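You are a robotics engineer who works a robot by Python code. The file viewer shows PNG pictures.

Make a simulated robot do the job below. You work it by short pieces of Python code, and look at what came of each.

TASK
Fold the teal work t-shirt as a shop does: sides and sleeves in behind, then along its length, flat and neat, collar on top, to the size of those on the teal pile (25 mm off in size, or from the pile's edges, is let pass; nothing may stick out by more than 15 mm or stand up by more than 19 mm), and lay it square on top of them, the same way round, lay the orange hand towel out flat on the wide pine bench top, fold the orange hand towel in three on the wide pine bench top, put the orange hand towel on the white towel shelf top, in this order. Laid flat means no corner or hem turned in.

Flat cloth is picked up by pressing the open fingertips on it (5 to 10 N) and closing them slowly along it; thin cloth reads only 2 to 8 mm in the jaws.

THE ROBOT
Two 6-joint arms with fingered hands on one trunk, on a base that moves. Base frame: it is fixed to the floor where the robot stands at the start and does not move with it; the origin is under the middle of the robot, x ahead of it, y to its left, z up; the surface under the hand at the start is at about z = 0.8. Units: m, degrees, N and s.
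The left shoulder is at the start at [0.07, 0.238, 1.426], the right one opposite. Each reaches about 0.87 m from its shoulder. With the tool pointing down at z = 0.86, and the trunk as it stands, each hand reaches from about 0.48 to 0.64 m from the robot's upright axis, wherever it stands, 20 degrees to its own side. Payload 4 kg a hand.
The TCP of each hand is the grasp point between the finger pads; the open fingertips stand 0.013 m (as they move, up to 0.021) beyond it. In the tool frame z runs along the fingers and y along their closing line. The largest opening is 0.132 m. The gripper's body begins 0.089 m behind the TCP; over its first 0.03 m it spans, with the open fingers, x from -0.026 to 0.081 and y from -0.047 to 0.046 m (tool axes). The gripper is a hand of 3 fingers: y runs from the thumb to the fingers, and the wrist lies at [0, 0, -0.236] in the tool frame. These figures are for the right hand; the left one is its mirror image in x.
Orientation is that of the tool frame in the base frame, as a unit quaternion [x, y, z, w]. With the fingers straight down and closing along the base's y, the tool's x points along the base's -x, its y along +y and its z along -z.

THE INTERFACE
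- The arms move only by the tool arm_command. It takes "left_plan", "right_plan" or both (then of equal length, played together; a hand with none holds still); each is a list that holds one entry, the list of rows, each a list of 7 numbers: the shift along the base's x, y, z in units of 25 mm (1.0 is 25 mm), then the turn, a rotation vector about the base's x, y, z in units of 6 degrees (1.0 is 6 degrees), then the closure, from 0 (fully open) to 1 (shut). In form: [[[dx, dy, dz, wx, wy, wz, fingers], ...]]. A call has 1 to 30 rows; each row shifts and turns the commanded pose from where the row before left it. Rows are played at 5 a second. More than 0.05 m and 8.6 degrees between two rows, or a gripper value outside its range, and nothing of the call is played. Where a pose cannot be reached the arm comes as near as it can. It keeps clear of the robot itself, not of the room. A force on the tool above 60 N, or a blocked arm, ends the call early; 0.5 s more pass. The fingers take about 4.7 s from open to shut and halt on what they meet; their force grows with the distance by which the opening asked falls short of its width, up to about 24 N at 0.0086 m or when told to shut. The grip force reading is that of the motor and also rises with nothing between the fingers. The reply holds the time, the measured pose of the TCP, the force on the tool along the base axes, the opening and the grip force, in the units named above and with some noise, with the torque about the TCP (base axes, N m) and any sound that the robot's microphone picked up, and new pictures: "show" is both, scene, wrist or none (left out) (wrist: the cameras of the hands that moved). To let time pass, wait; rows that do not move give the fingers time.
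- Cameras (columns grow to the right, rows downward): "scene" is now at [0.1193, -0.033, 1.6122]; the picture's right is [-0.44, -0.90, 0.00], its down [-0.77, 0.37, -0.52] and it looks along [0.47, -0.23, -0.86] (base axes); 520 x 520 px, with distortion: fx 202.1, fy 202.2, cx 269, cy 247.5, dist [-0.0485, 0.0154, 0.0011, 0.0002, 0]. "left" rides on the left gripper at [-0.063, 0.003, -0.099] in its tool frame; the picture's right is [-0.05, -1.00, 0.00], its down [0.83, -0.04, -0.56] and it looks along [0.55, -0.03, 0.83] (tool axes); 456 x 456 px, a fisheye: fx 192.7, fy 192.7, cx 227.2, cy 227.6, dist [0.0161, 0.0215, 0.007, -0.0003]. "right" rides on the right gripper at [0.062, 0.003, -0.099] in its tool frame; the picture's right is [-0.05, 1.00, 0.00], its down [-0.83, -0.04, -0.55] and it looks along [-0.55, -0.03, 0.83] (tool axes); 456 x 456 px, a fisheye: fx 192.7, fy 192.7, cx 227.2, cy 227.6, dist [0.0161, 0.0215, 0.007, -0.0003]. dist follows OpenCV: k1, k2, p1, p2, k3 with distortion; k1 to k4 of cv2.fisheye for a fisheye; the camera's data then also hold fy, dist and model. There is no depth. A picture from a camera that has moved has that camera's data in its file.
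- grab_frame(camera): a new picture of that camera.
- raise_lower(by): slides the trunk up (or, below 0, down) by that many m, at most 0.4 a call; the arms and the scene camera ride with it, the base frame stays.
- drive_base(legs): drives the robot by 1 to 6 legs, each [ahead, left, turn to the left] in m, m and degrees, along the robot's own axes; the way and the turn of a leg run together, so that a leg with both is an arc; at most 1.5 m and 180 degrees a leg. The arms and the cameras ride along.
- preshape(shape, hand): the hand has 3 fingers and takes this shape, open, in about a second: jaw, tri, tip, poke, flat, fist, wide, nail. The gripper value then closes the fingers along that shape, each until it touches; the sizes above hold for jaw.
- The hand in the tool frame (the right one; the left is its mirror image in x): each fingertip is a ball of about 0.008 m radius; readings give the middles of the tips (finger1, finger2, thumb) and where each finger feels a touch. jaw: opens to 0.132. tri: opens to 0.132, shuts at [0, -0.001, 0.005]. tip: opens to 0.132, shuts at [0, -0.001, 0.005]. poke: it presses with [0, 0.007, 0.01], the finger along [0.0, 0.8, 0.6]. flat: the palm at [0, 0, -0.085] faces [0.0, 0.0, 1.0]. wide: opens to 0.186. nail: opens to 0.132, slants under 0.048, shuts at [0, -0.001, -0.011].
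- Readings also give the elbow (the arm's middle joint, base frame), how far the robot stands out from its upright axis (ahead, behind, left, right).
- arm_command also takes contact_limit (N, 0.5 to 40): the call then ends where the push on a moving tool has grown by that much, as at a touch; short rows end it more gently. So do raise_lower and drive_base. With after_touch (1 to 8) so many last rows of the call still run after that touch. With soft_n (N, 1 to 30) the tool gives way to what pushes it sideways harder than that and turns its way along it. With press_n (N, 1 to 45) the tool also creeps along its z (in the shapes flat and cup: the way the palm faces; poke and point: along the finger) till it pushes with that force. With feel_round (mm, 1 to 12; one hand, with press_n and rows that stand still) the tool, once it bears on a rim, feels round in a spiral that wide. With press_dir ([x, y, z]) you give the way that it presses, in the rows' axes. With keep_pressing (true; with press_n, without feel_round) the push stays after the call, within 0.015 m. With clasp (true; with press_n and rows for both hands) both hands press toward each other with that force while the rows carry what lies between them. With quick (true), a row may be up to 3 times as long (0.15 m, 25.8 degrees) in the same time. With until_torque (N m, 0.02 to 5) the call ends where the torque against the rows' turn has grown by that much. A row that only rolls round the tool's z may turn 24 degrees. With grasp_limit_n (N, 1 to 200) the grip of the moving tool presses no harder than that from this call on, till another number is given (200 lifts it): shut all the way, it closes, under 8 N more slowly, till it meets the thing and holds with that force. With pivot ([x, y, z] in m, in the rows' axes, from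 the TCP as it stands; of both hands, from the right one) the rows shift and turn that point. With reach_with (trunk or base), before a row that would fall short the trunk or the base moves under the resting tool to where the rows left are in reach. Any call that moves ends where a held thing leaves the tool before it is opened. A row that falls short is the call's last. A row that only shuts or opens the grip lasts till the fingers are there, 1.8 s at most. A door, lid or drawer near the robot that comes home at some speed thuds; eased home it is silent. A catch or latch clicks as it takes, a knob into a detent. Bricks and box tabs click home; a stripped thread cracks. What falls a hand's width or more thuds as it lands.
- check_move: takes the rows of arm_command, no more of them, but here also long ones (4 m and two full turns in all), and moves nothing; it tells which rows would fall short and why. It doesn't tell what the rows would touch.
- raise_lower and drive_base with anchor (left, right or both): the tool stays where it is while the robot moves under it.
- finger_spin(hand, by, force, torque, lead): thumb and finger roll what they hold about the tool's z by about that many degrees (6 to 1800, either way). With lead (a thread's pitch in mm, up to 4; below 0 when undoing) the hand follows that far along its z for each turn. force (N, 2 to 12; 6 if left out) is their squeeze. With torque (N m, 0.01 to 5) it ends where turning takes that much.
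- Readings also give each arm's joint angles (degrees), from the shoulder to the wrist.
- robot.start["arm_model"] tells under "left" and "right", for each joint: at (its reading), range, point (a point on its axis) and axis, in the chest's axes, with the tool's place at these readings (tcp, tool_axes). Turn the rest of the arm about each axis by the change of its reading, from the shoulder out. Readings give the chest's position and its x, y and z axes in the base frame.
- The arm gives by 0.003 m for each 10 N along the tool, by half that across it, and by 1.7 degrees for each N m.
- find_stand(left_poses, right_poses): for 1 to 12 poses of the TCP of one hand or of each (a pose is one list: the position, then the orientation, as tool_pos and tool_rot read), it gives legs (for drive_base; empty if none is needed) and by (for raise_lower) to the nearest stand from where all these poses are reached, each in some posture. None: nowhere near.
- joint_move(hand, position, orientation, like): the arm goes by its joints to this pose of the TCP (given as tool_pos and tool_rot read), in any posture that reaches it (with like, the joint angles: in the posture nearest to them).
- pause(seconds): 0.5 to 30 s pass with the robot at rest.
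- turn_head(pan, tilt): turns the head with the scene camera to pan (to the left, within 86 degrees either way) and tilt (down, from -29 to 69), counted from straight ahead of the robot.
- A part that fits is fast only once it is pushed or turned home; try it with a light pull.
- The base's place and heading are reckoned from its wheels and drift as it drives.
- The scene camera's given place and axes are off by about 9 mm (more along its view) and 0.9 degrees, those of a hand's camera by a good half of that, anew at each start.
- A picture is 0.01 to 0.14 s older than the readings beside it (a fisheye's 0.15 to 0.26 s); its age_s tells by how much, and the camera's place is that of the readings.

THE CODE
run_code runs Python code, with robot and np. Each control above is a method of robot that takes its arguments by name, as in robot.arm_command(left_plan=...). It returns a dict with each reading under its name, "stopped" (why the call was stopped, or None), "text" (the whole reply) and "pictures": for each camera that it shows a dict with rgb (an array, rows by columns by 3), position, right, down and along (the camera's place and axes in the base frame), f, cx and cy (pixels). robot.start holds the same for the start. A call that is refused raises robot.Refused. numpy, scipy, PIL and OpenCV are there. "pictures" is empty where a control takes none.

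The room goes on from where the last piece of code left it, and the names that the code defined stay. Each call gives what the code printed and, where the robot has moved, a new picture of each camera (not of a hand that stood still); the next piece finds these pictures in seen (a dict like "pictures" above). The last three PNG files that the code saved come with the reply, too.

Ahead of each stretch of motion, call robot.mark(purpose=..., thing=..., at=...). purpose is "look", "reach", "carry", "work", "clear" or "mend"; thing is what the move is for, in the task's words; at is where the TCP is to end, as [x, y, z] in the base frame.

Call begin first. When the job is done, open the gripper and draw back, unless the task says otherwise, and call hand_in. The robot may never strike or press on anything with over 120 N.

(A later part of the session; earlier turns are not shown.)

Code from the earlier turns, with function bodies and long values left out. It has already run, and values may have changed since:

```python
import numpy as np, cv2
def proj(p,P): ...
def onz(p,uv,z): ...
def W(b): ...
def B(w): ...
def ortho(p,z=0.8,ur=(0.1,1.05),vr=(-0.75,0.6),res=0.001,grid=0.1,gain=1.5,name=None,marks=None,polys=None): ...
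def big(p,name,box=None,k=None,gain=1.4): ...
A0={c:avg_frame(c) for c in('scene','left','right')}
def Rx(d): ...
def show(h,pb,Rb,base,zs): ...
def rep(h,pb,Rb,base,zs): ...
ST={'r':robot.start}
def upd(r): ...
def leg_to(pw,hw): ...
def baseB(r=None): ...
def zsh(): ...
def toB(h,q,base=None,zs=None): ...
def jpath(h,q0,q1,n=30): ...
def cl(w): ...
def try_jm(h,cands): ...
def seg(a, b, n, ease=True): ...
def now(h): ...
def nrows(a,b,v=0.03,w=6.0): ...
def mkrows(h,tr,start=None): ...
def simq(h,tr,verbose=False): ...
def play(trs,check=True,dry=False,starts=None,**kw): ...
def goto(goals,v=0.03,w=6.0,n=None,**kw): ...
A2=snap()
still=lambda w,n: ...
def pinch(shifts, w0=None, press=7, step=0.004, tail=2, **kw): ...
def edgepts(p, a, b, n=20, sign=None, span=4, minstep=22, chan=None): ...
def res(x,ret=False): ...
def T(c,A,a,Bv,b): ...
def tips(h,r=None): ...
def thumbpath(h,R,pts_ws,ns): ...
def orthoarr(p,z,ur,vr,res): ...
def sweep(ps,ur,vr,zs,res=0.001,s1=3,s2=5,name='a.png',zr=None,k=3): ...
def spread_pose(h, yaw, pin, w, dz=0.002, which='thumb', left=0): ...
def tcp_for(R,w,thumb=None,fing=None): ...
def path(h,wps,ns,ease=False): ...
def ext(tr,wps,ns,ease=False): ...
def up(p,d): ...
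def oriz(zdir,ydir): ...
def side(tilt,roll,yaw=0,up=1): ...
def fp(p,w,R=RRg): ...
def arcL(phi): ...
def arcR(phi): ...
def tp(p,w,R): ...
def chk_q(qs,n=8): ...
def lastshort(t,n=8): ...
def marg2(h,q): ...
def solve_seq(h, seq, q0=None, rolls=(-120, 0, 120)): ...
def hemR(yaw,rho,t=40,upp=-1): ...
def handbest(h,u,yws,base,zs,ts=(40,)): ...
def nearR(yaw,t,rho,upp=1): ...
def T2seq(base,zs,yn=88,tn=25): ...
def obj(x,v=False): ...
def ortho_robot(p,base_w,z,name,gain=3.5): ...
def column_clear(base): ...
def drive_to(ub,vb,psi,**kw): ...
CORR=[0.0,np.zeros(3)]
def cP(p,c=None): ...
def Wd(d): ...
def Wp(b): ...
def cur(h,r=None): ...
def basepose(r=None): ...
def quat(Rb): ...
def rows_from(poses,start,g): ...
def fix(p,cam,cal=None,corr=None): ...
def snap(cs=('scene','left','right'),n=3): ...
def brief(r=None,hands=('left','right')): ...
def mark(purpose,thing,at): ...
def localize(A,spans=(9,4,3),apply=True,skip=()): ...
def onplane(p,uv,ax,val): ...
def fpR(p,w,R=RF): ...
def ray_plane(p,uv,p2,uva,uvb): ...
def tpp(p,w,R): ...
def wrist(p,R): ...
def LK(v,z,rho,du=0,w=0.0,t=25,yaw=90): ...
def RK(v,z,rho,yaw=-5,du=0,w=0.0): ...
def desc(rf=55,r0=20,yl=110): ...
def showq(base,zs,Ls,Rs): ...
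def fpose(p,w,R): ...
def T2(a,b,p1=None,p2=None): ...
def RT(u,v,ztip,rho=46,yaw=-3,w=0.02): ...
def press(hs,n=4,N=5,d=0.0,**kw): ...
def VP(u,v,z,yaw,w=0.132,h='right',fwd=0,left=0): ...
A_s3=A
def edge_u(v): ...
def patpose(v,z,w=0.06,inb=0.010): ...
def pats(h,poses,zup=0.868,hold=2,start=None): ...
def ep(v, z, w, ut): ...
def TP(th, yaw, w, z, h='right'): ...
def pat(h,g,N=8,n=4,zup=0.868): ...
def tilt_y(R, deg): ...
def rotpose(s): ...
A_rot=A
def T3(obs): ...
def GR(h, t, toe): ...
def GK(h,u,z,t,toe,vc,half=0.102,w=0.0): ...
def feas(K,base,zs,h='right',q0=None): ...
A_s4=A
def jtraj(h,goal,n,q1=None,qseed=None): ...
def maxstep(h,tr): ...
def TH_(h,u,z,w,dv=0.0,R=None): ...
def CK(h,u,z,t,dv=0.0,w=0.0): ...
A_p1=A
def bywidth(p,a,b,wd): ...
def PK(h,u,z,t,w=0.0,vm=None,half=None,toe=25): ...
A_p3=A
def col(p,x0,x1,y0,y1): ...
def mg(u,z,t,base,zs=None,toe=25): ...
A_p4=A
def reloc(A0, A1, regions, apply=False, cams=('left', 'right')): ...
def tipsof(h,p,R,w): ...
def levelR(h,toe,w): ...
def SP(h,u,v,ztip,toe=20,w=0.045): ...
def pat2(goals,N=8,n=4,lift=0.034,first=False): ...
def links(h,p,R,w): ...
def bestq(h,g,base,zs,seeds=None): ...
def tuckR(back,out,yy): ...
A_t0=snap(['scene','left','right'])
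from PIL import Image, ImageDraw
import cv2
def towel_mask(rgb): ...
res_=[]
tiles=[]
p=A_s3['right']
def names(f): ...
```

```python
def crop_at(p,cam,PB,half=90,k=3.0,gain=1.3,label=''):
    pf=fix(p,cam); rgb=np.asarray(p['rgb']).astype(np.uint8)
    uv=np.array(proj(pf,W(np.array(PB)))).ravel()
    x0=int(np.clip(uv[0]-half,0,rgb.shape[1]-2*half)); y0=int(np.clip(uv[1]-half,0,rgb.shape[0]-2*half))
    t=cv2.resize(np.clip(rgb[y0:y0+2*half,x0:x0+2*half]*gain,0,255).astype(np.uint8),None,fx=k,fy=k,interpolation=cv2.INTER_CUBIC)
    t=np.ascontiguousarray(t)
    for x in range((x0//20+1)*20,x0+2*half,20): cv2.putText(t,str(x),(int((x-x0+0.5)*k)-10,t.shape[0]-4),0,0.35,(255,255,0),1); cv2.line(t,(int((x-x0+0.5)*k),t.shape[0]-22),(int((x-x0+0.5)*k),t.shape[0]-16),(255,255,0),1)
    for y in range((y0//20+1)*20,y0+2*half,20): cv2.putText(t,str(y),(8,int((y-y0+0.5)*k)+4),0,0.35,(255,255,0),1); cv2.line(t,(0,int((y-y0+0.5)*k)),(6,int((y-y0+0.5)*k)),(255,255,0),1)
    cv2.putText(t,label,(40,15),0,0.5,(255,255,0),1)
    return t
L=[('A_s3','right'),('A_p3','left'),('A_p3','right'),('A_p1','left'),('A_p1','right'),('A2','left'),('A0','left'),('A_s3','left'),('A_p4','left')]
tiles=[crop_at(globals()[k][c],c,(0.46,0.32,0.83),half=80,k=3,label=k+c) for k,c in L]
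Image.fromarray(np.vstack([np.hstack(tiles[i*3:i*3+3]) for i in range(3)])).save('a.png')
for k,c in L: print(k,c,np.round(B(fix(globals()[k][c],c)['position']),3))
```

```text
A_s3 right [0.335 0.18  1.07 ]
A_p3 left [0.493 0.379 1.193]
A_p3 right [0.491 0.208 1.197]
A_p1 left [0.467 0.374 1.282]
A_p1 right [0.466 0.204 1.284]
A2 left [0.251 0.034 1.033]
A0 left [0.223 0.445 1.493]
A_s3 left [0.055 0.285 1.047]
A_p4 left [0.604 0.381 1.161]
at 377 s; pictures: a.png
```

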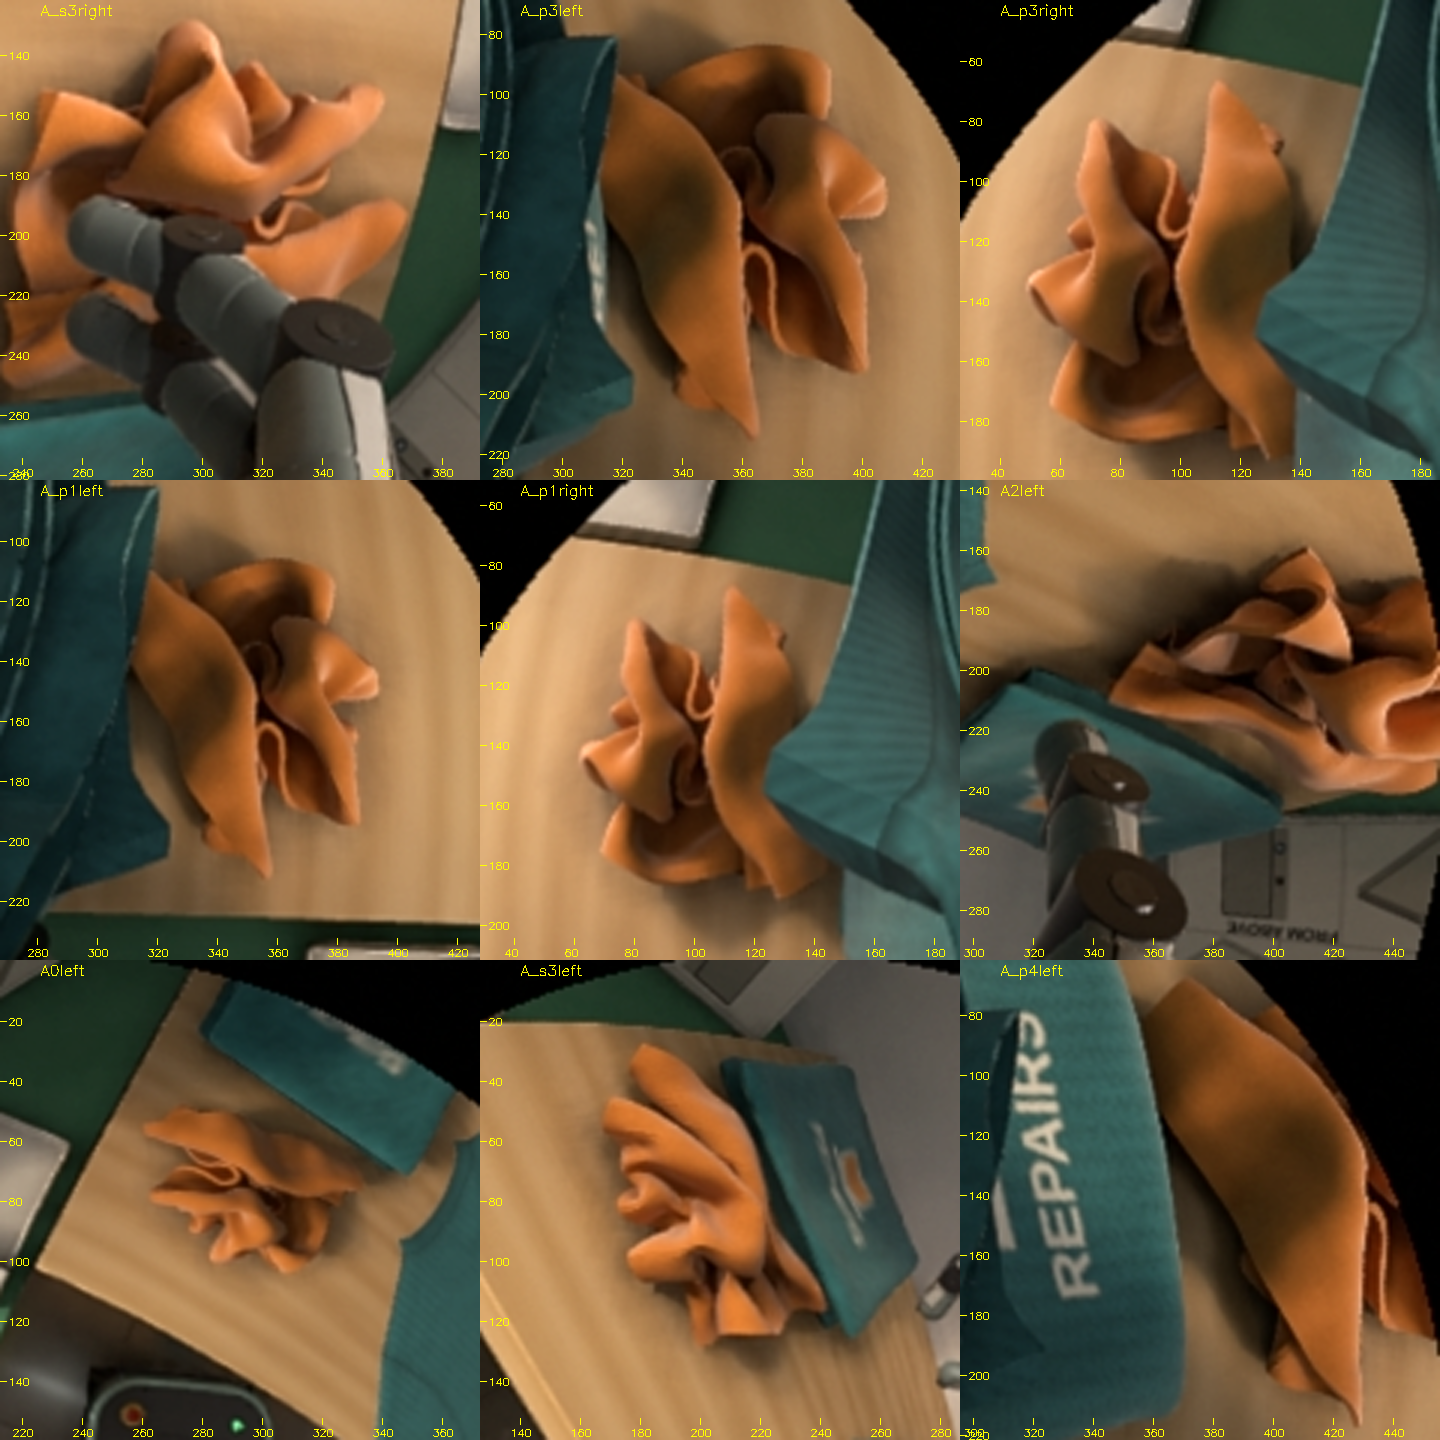

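```python
F=lambda k,c: fix(globals()[k][c],c)
def big2(items,name,half=45,k=7,gain=1.4,cols=3):
    tiles=[crop_at(A[c],c,P,half=half,k=k,gain=gain,label=c) for A,c,P in items]
    while len(tiles)%cols: tiles.append(np.zeros_like(tiles[0]))
    Image.fromarray(np.vstack([np.hstack(tiles[i*cols:i*cols+cols]) for i in range(len(tiles)//cols)])).save(name)
print('left tip',T3([(F('A_p3','left'),(364,213.5)),(F('A_p3','right'),(112.7,66.5)),(F('A_p1','left'),(356,211.5)),(F('A_p1','right'),(111,86.5)),(F('A_s3','right'),(368,190))]))
print('right tip',T3([(F('A_p3','right'),(129,191.5)),(F('A_p1','right'),(126.5,190.5)),(F('A_s3','right'),(233,221)),(F('A2','left'),(356,192))]))
print('right tip2',T3([(F('A_s3','right'),(235,249)),(F('A2','left'),(346,208))]))
PR=(0.515,0.205,0.84); PL=(0.46,0.43,0.85)
big2([(A_s3,'right',PR),(A2,'left',PR),(A_p4,'right',PR),(A_s3,'left',PR),(A_p3,'right',PR),(A_rot,'left',PR)],'a.png',half=32,k=7)
big2([(A_s3,'right',PL),(A_p3,'left',PL),(A_p4,'right',PL),(A_s3,'left',PL),(A_p4,'left',PL),(A0,'left',PL)],'b.png',half=32,k=7)
print(ST['r']['trunk travel left (down, up)'],ST['r']['stands out'])
```

```text
left tip (array([0.4455, 0.4322, 0.8222]), array([1.1, 1.1, 2.3, 2.9, 2. ]))
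right tip (array([0.5088, 0.1979, 0.8054]), array([ 7.3,  6.9, 10.5,  9.7]))
right tip2 (array([0.5235, 0.1973, 0.8416]), array([1.3, 1.3]))
[-0.806, 0.134] [0.7, 0.26, 0.3, 0.3]
at 377 s; pictures: a.png, b.png
```

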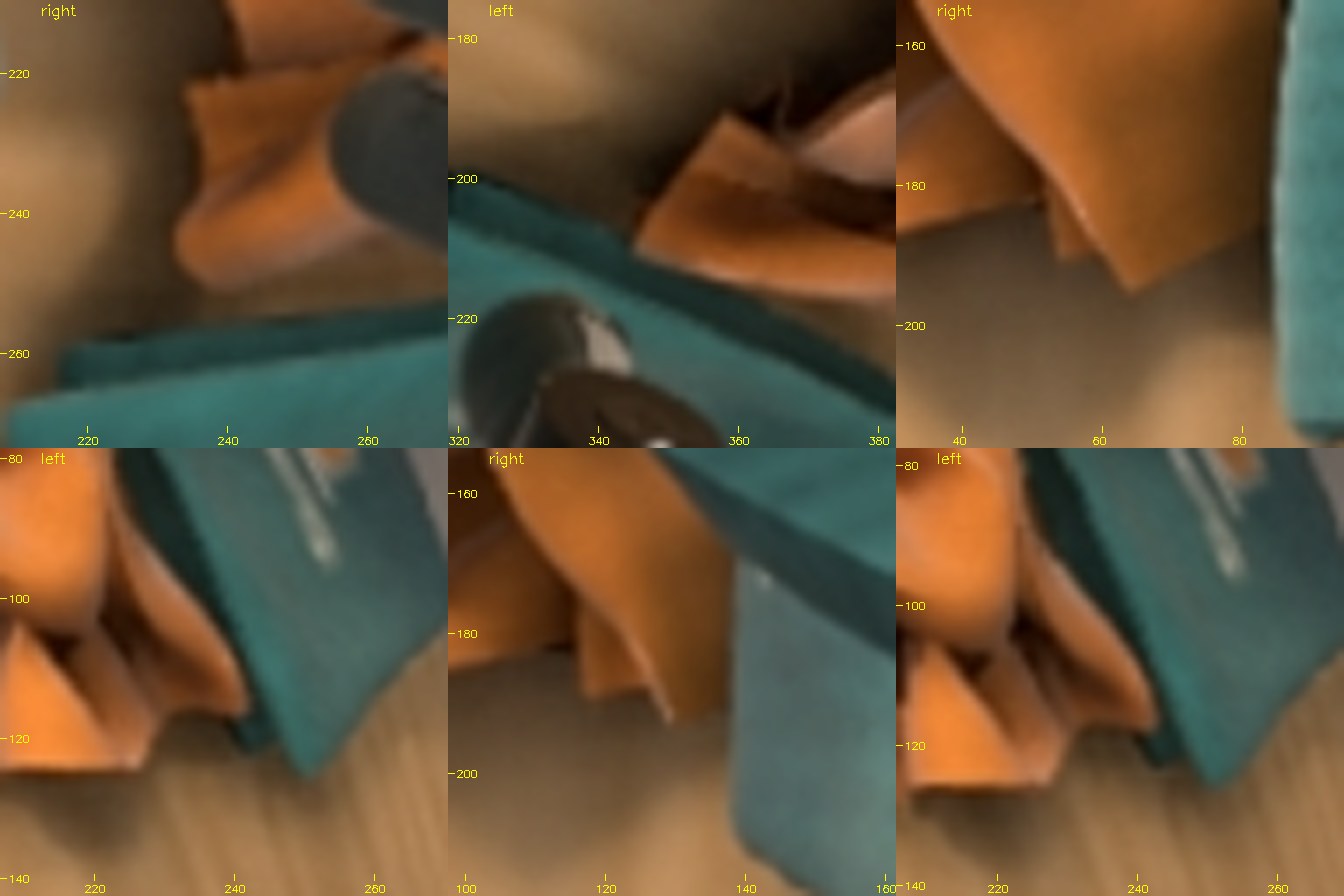

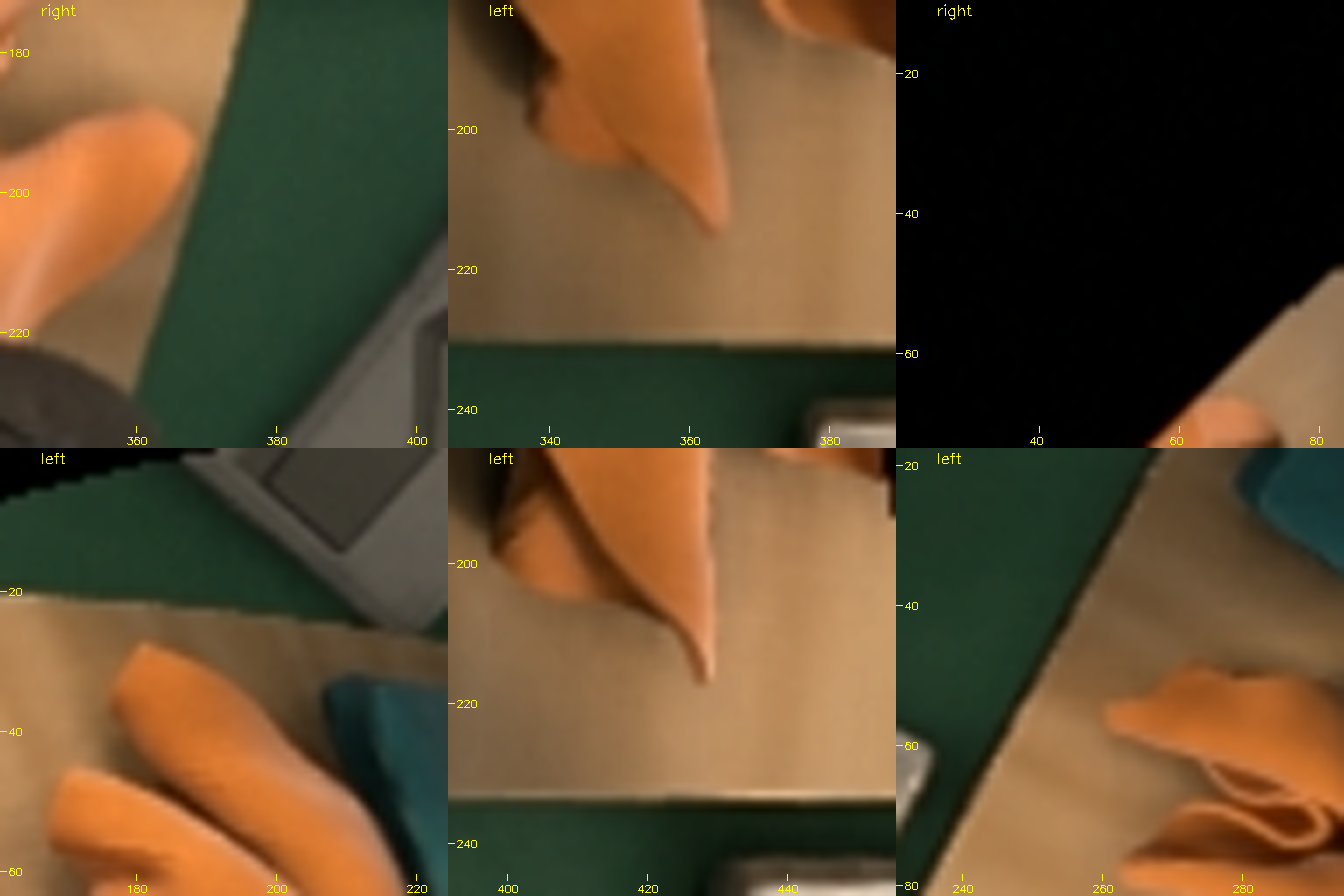

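```python
print(baseB(),zsh(),now('left')[0],now('right')[0])
gL=(np.array([0.80,0.44,0.98]),GR('left',72,25),0.06)
gR=(np.array([0.80,0.15,0.98]),GR('right',72,25),0.06)
p0,R0,w0=now('left')
trL=path('left',[(p0+np.array([-0.02,0,0.04]),R0,0.06),gL],[2,11])
trR=path('right',[gR],[13],ease=True)
print(maxstep('left',trL),maxstep('right',trR))
play({'left':trL,'right':trR},dry=True)
for g in trL: 
    Ls=links('left',*g); 
    print(np.round(g[0],3),np.round(wrist(g[0],g[1]),3), 'max u',round(max(l[0][0]+l[1] for l in Ls),3) if isinstance(Ls[0],(tuple,list)) else Ls[0])
```

```text
(np.float64(0.22599035516605126), np.float64(0.2948504712599118), np.float64(0.7537317076014531)) 1.3605 [0.9021 0.3723 0.9121] [0.7801 0.1793 0.9747]
(np.float64(0.022), np.float64(8.3)) (np.float64(0.003), np.float64(0.3))
left rows 13 ik err 0.0 margin 16 end q [ 23.  -1.   0.  93.  23. -99.  -6.]
right rows 13 ik err 0.0 margin 13 end q [ 22.   1.   0.  95.  25. -99.  -4.]
[0.892 0.372 0.932] [0.805 0.482 1.122] max u [[0.9047 0.4046 0.9143]
 [0.9011 0.4242 0.9249]
 [0.8953 0.4463 0.9405]
 [0.8669 0.4472 0.9953]
 [0.8937 0.3354 0.9479]
 [0.8831 0.3314 0.9677]
 [0.8714 0.3386 0.9917]
 [0.8608 0.3865 1.0213]
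 [0.8725 0.3375 0.9369]
 [0.8619 0.3336 0.9567]
 [0.8502 0.3408 0.9806]
 [0.8396 0.3887 1.0103]
 [0.7932 0.425  0.9804]
 [0.8047 0.4818 1.122 ]]
[0.882 0.372 0.952] [0.795 0.482 1.142] max u [[0.8947 0.4046 0.9343]
 [0.8911 0.4242 0.9449]
 [0.8853 0.4463 0.9605]
 [0.8569 0.4472 1.0153]
 [0.8837 0.3354 0.9679]
 [0.8731 0.3314 0.9877]
 [0.8614 0.3386 1.0117]
 [0.8508 0.3865 1.0413]
 [0.8625 0.3375 0.9569]
 [0.8519 0.3336 0.9767]
 [0.8402 0.3408 1.0006]
 [0.8296 0.3887 1.0303]
 [0.7832 0.425  1.0004]
 [0.7947 0.4818 1.142 ]]
[0.875 0.378 0.955] [0.788 0.485 1.147] max u [[0.882  0.4112 0.9348]
 [0.8768 0.4307 0.9451]
 [0.8695 0.4526 0.9603]
 [0.845  0.4525 1.0169]
 [0.8818 0.3427 0.9715]
 [0.873  0.3383 0.9921]
 [0.8622 0.3452 1.0167]
 [0.848  0.3927 1.0454]
 [0.8598 0.3419 0.962 ]
 [0.851  0.3375 0.9826]
 [0.8402 0.3443 1.0072]
 [0.826  0.3919 1.0359]
 [0.7736 0.4211 1.0082]
 [0.7879 0.4849 1.1465]]
[0.867 0.385 0.957] [0.781 0.488 1.151] max u [[0.8692 0.4171 0.9358]
 [0.8624 0.4363 0.9457]
 [0.8535 0.4578 0.9606]
 [0.8331 0.4572 1.0189]
 [0.8797 0.3507 0.9747]
 [0.873  0.3462 0.9961]
 [0.8631 0.3528 1.021 ]
 [0.8453 0.3995 1.0491]
 [0.8573 0.3469 0.9669]
 [0.8506 0.3424 0.9882]
 [0.8407 0.349  1.0132]
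 [0.8229 0.3957 1.0412]
 [0.7657 0.4174 1.0165]
 [0.7815 0.4882 1.1511]]
[0.86  0.391 0.96 ] [0.776 0.492 1.156] max u [[0.8563 0.4223 0.9371]
 [0.848  0.441  0.9468]
 [0.8376 0.462  0.9616]
 [0.8215 0.4615 1.0212]
 [0.8774 0.3593 0.9775]
 [0.8727 0.355  0.9994]
 [0.8639 0.3614 1.0248]
 [0.8425 0.4069 1.0524]
 [0.8552 0.3526 0.9714]
 [0.8505 0.3483 0.9933]
 [0.8416 0.3547 1.0187]
 [0.8203 0.4001 1.0463]
 [0.7593 0.4139 1.0251]
 [0.7756 0.4918 1.1557]]
[0.852 0.397 0.962] [0.77  0.496 1.16 ] max u [[0.8435 0.4269 0.9389]
 [0.8337 0.4448 0.9485]
 [0.8219 0.465  0.9633]
 [0.81   0.4652 1.0239]
 [0.8747 0.3686 0.9797]
 [0.8721 0.3647 1.002 ]
 [0.8643 0.3711 1.0278]
 [0.8396 0.4148 1.0553]
 [0.8531 0.359  0.9755]
 [0.8505 0.3551 0.9979]
 [0.8427 0.3615 1.0236]
 [0.818  0.4053 1.0511]
 [0.7544 0.4108 1.0339]
 [0.7701 0.4956 1.1603]]
[0.845 0.403 0.965] [0.765 0.5   1.165] max u [[0.8309 0.4308 0.9411]
 [0.8197 0.4478 0.9508]
 [0.8066 0.4671 0.9657]
 [0.799  0.4685 1.027 ]
 [0.8717 0.3783 0.9815]
 [0.8711 0.3751 1.0041]
 [0.8643 0.3817 1.0301]
 [0.8364 0.4233 1.0579]
 [0.8511 0.3661 0.9793]
 [0.8505 0.3629 1.0018]
 [0.8438 0.3694 1.0278]
 [0.8159 0.4111 1.0556]
 [0.7511 0.4084 1.0429]
 [0.7651 0.4998 1.1647]]
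[0.837 0.409 0.967] [0.76  0.504 1.169] max u [[0.8186 0.4341 0.9438]
 [0.8062 0.4501 0.9537]
 [0.7918 0.4683 0.9689]
 [0.7883 0.4714 1.0304]
 [0.8681 0.3886 0.9829]
 [0.8694 0.3863 1.0056]
 [0.8637 0.3931 1.0318]
 [0.833  0.4323 1.06  ]
 [0.849  0.3739 0.9826]
 [0.8504 0.3716 1.0052]
 [0.8447 0.3784 1.0314]
 [0.8139 0.4177 1.0596]
 [0.7492 0.4068 1.0518]
 [0.7604 0.5043 1.1691]]
[0.83  0.415 0.97 ] [0.756 0.509 1.173] max u [[0.8068 0.4368 0.9469]
 [0.7931 0.4516 0.9572]
 [0.7778 0.4687 0.9727]
 [0.7781 0.474  1.0342]
 [0.8638 0.3992 0.9839]
 [0.867  0.398  1.0064]
 [0.8623 0.4052 1.0327]
 [0.8291 0.4418 1.0618]
 [0.8467 0.3824 0.9854]
 [0.8499 0.3813 1.008 ]
 [0.8452 0.3884 1.0343]
 [0.812  0.425  1.0633]
 [0.7487 0.4063 1.0605]
 [0.7559 0.5093 1.1733]]
[0.822 0.422 0.972] [0.752 0.515 1.177] max u [[0.7954 0.4391 0.9505]
 [0.7808 0.4527 0.9612]
 [0.7646 0.4685 0.9772]
 [0.7685 0.4763 1.0383]
 [0.859  0.4101 0.9844]
 [0.8638 0.4103 1.0067]
 [0.86   0.418  1.033 ]
 [0.8247 0.4515 1.0632]
 [0.8441 0.3915 0.9878]
 [0.8489 0.3917 1.0101]
 [0.8452 0.3994 1.0364]
 [0.8099 0.4329 1.0665]
 [0.7493 0.4068 1.069 ]
 [0.7518 0.5147 1.1774]]
[0.815 0.428 0.975] [0.748 0.521 1.181] max u [[0.7845 0.441  0.9544]
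 [0.7692 0.4532 0.9657]
 [0.7523 0.4676 0.9823]
 [0.7594 0.4785 1.0426]
 [0.8533 0.4211 0.9847]
 [0.8596 0.4228 1.0065]
 [0.8568 0.4312 1.0328]
 [0.8198 0.4616 1.0642]
 [0.8411 0.4011 0.9897]
 [0.8474 0.4028 1.0116]
 [0.8446 0.4111 1.0378]
 [0.8076 0.4416 1.0693]
 [0.7509 0.4086 1.0771]
 [0.7477 0.5206 1.1812]]
[0.807 0.434 0.977] [0.744 0.527 1.185] max u [[0.7744 0.4426 0.9588]
 [0.7585 0.4534 0.9707]
 [0.7412 0.4664 0.988 ]
 [0.751  0.4807 1.0472]
 [0.847  0.4323 0.9846]
 [0.8544 0.4356 1.0059]
 [0.8524 0.4447 1.0319]
 [0.8143 0.4719 1.0649]
 [0.8376 0.4112 0.9912]
 [0.8451 0.4145 1.0125]
 [0.8431 0.4236 1.0386]
 [0.805  0.4508 1.0715]
 [0.7533 0.4117 1.0846]
 [0.7438 0.5269 1.1848]]
[0.8  0.44 0.98] [0.74  0.534 1.188] max u [[0.7649 0.444  0.9635]
 [0.7487 0.4533 0.9762]
 [0.7311 0.465  0.9942]
 [0.7432 0.4828 1.0521]
 [0.8398 0.4434 0.9843]
 [0.8482 0.4485 1.0048]
 [0.8469 0.4584 1.0307]
 [0.8081 0.4823 1.0654]
 [0.8335 0.4216 0.9923]
 [0.842  0.4268 1.0128]
 [0.8407 0.4366 1.0387]
 [0.8019 0.4605 1.0734]
 [0.7563 0.4163 1.0915]
 [0.7399 0.5337 1.1881]]
at 377 s; pictures: scene
```

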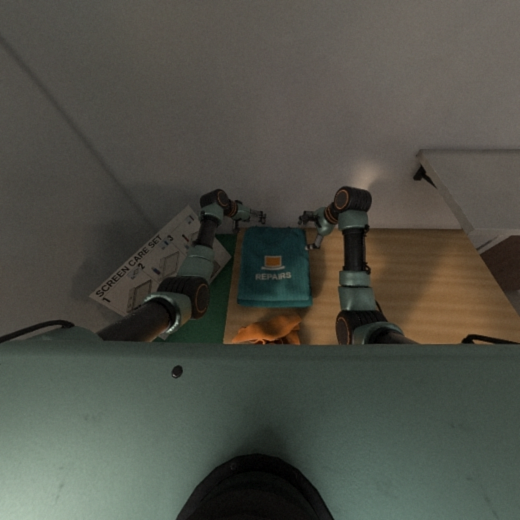

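```python
gL=(np.array([0.81,0.425,0.98]),GR('left',72,25),0.06)
gR=(np.array([0.81,0.16,0.975]),GR('right',72,25),0.06)
trL=path('left',[(p0+np.array([-0.02,0,0.04]),R0,0.06),gL],[2,11])
trR=path('right',[gR],[13],ease=True)
mark('clear','teal work t-shirt',gL[0])
r=play({'left':trL,'right':trR})
A_u0=snap()
mark('reach','orange hand towel',np.array([0.45,0.13,0.975]))
r=drive_to(-0.135,0.265,0)
brief()
A_u1=snap()
localize(A_u1,apply=False)
big(A_u1['right'],'a.png',k=2); big(A_u1['left'],'b.png',k=2); big(A_u1['scene'],'c.png',k=2)
```

```text
left rows 13 ik err 0.0 margin 16 end q [ 24.  -3.   0.  91.  20. -98.  -6.]
right rows 13 ik err 0.0 margin 13 end q [ 23.  -0.   0.  92.  23. -98.  -5.]
leg [-0.361 -0.028 -0.754]
None [-0.143  0.268 -0.546]
t 382.3 stopped None base [-0.143  0.268 -0.546] chest z 1.3605
  left B [0.4408 0.3876 0.9786] F [-0.   0.6 -0.4] w 0.0598 gf 0.1 q [23.5, -3.1, 0.0, 92.5, 20.6, -99.3, -5.7]
  right B [0.4365 0.1227 0.9734] F [ 0.6 -1.5 -1. ] w 0.0598 gf 0.0 q [22.4, -0.9, 0.0, 93.1, 22.6, -98.3, -4.9]
corr 3.25 [-0.0219  0.0016  0.    ] [('scene', 'front', 44, -1.1), ('scene', 'back', 11, -2.5), ('scene', 'left', 11, -0.9), ('scene', 'right', 4, -4.3), ('left', 'front', 14, 0.2), ('left', 'left', 8, 0.9), ('right', 'front', 24, 1.2)]
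at 382 s; pictures: scene, right, left, a.png, b.png, c.png
```

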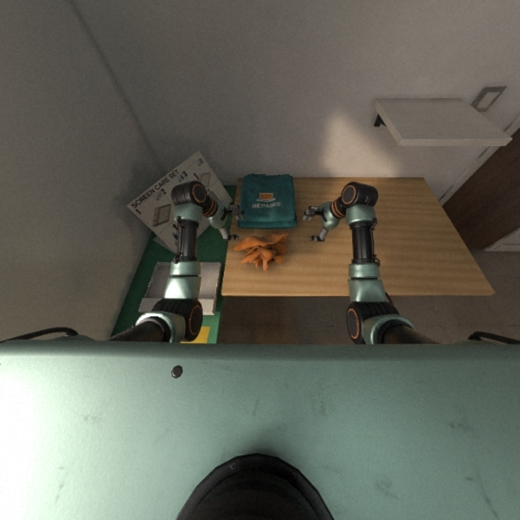

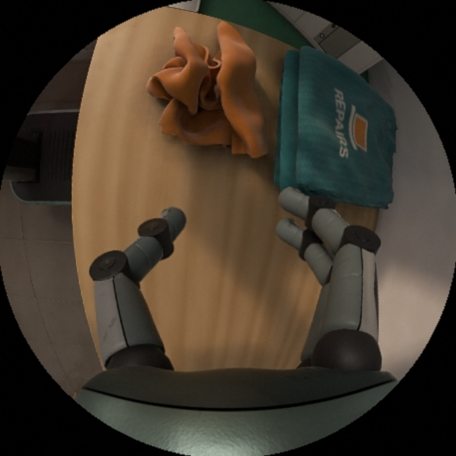

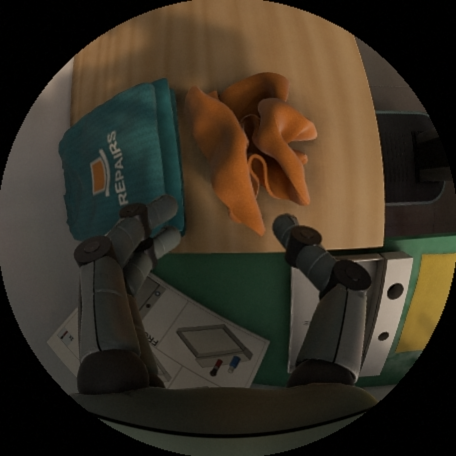

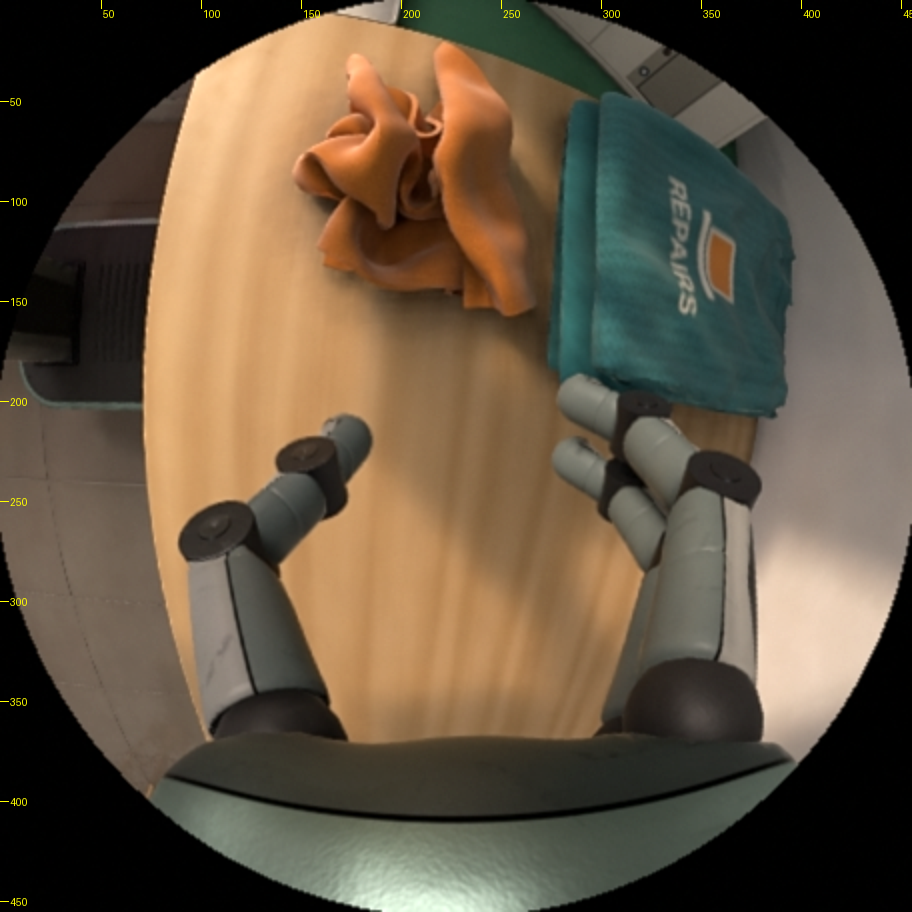

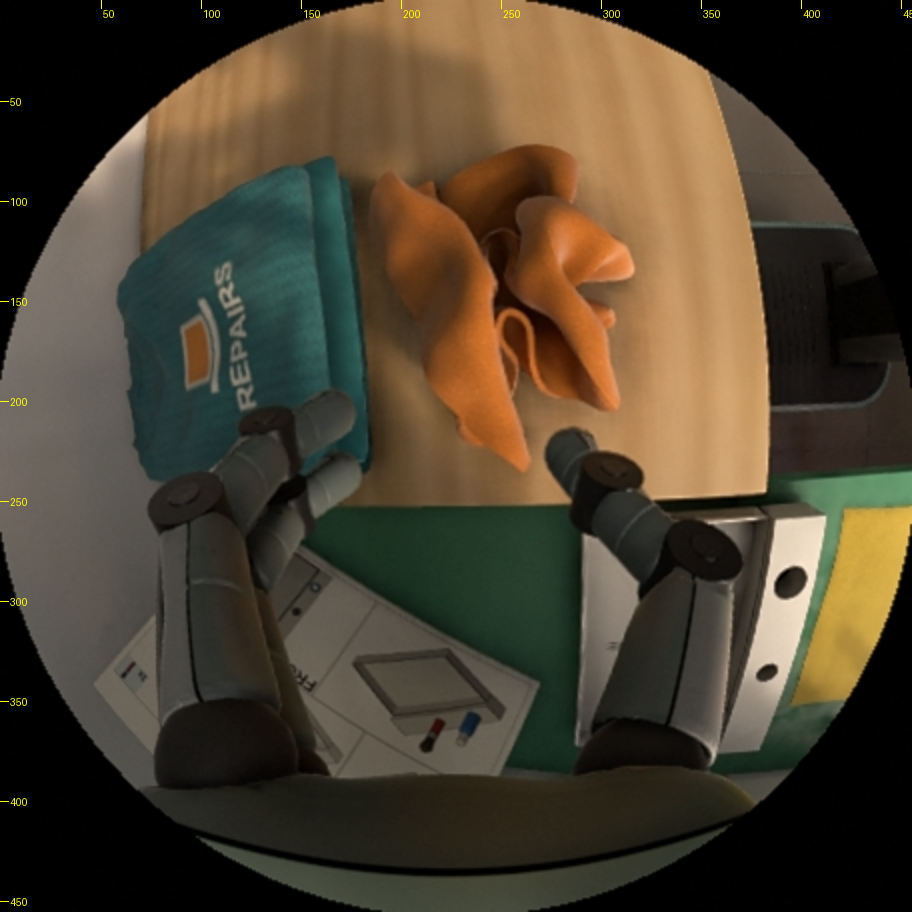

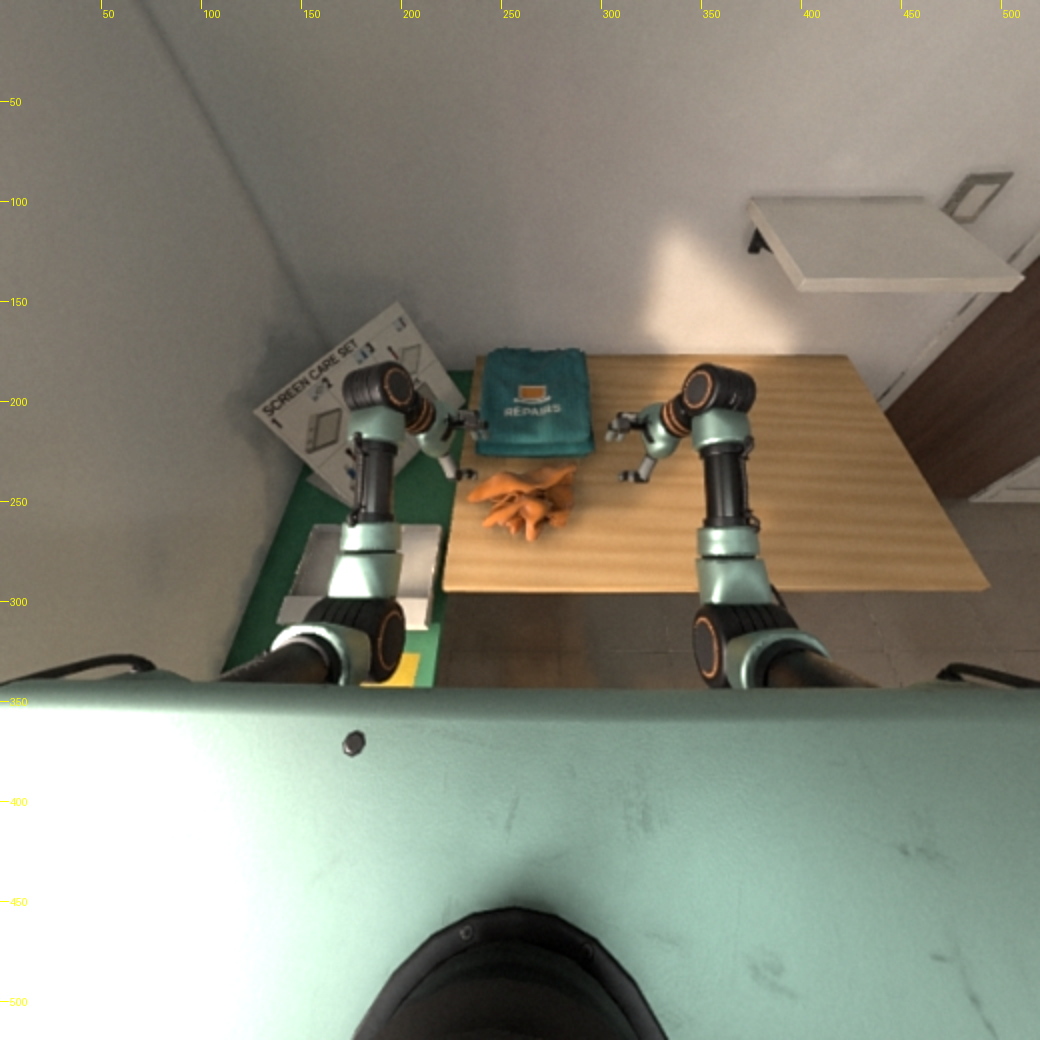

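```python
localize(A_u1,apply=True)
print(CORR,baseB())
A_u1=snap(n=6)
big(A_u1['right'],'a.png',box=(135,10,285,170),k=8,gain=1.5)
big(A_u1['left'],'b.png',box=(175,60,325,245),k=7,gain=1.6)
o1=ortho(fix(A_u1['left'],'left'),z=0.853,ur=(0.5,0.96),vr=(0.1,0.5),res=0.0007,grid=0.05,gain=1.9,name='o1.png')
o2=ortho(fix(A_u1['right'],'right'),z=0.853,ur=(0.5,0.96),vr=(0.1,0.5),res=0.0007,grid=0.05,gain=1.9,name='o2.png')
Image.fromarray(np.hstack([np.array(Image.open('o1.png').convert('RGB')),np.array(Image.open('o2.png').convert('RGB'))])).save('c.png')
```

```text
corr 3.25 [-0.0219  0.0016  0.    ] [('scene', 'front', 44, -1.1), ('scene', 'back', 11, -2.5), ('scene', 'left', 11, -0.9), ('scene', 'right', 4, -4.3), ('left', 'front', 14, 0.2), ('left', 'left', 8, 0.9), ('right', 'front', 24, 1.2)]
[np.float64(3.2511384300170922), array([-0.0219,  0.0016,  0.    ])] (np.float64(-0.13939270683305516), np.float64(0.26225102993093213), np.float64(0.1511384300170917))
at 382 s; pictures: o1.png, o2.png, c.png
```

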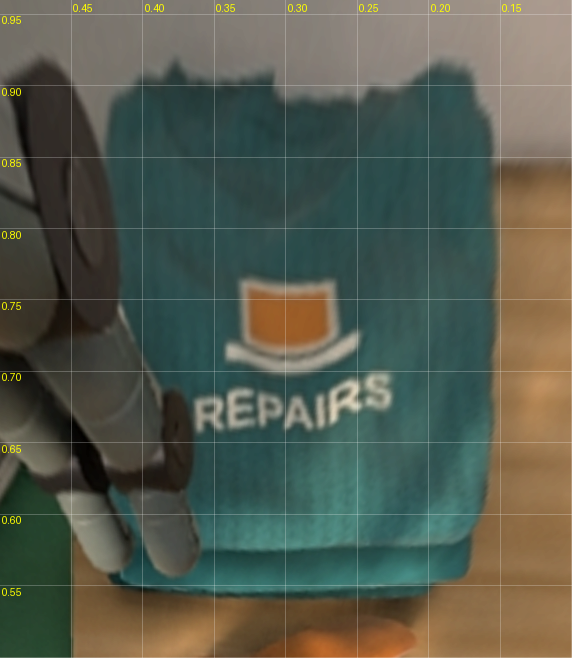

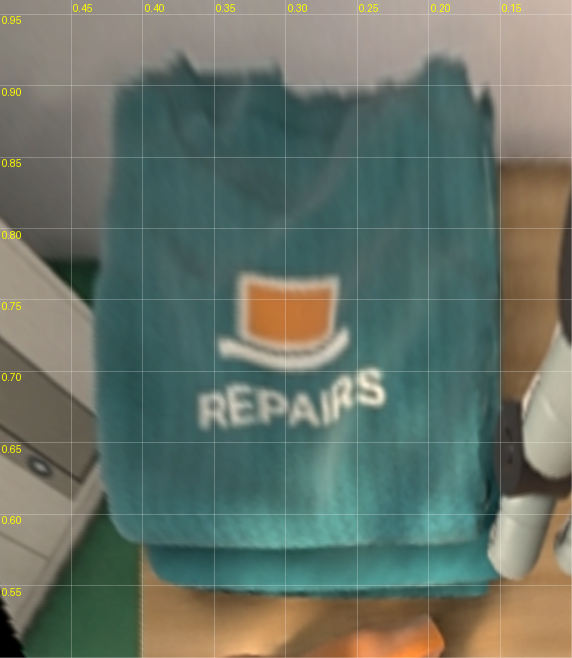

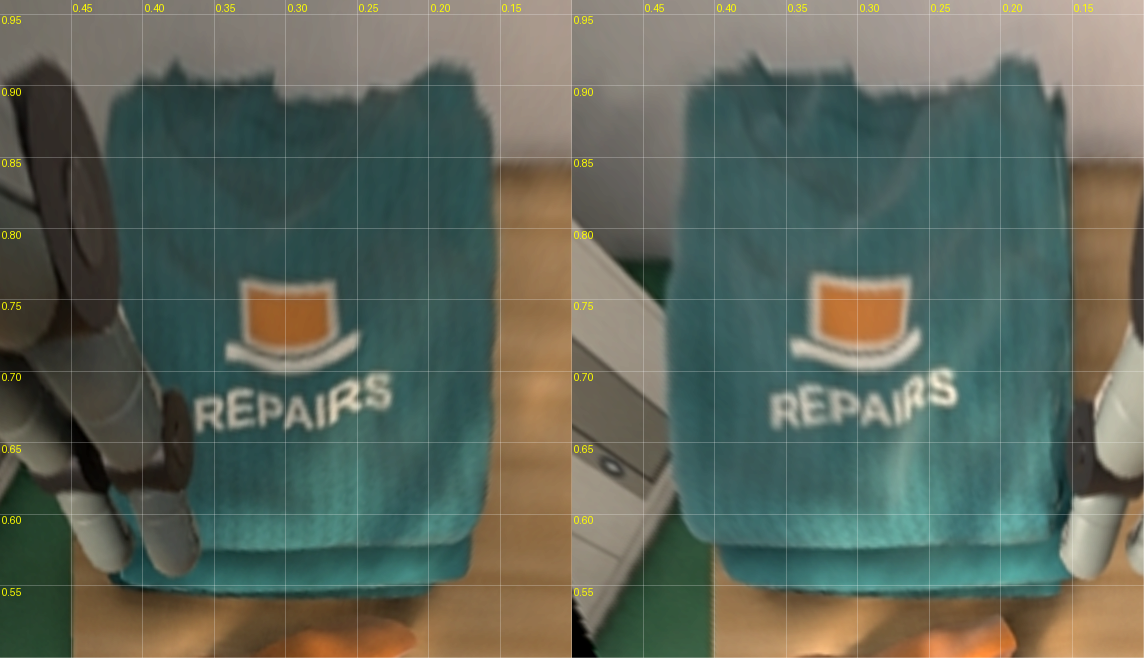

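View a.png

```text
The path a.png is not an absolute path, it should start with `/`. Maybe you meant /a.png?
```

```python
big(A_u1['right'],'a.png',box=(135,10,285,170),k=8,gain=1.5)
big(A_u1['left'],'b.png',box=(175,60,325,245),k=7,gain=1.6)
big(A_u1['scene'],'c.png',box=(225,220,300,280),k=12,gain=1.6)
```

```text
at 382 s; pictures: a.png, b.png, c.png
```

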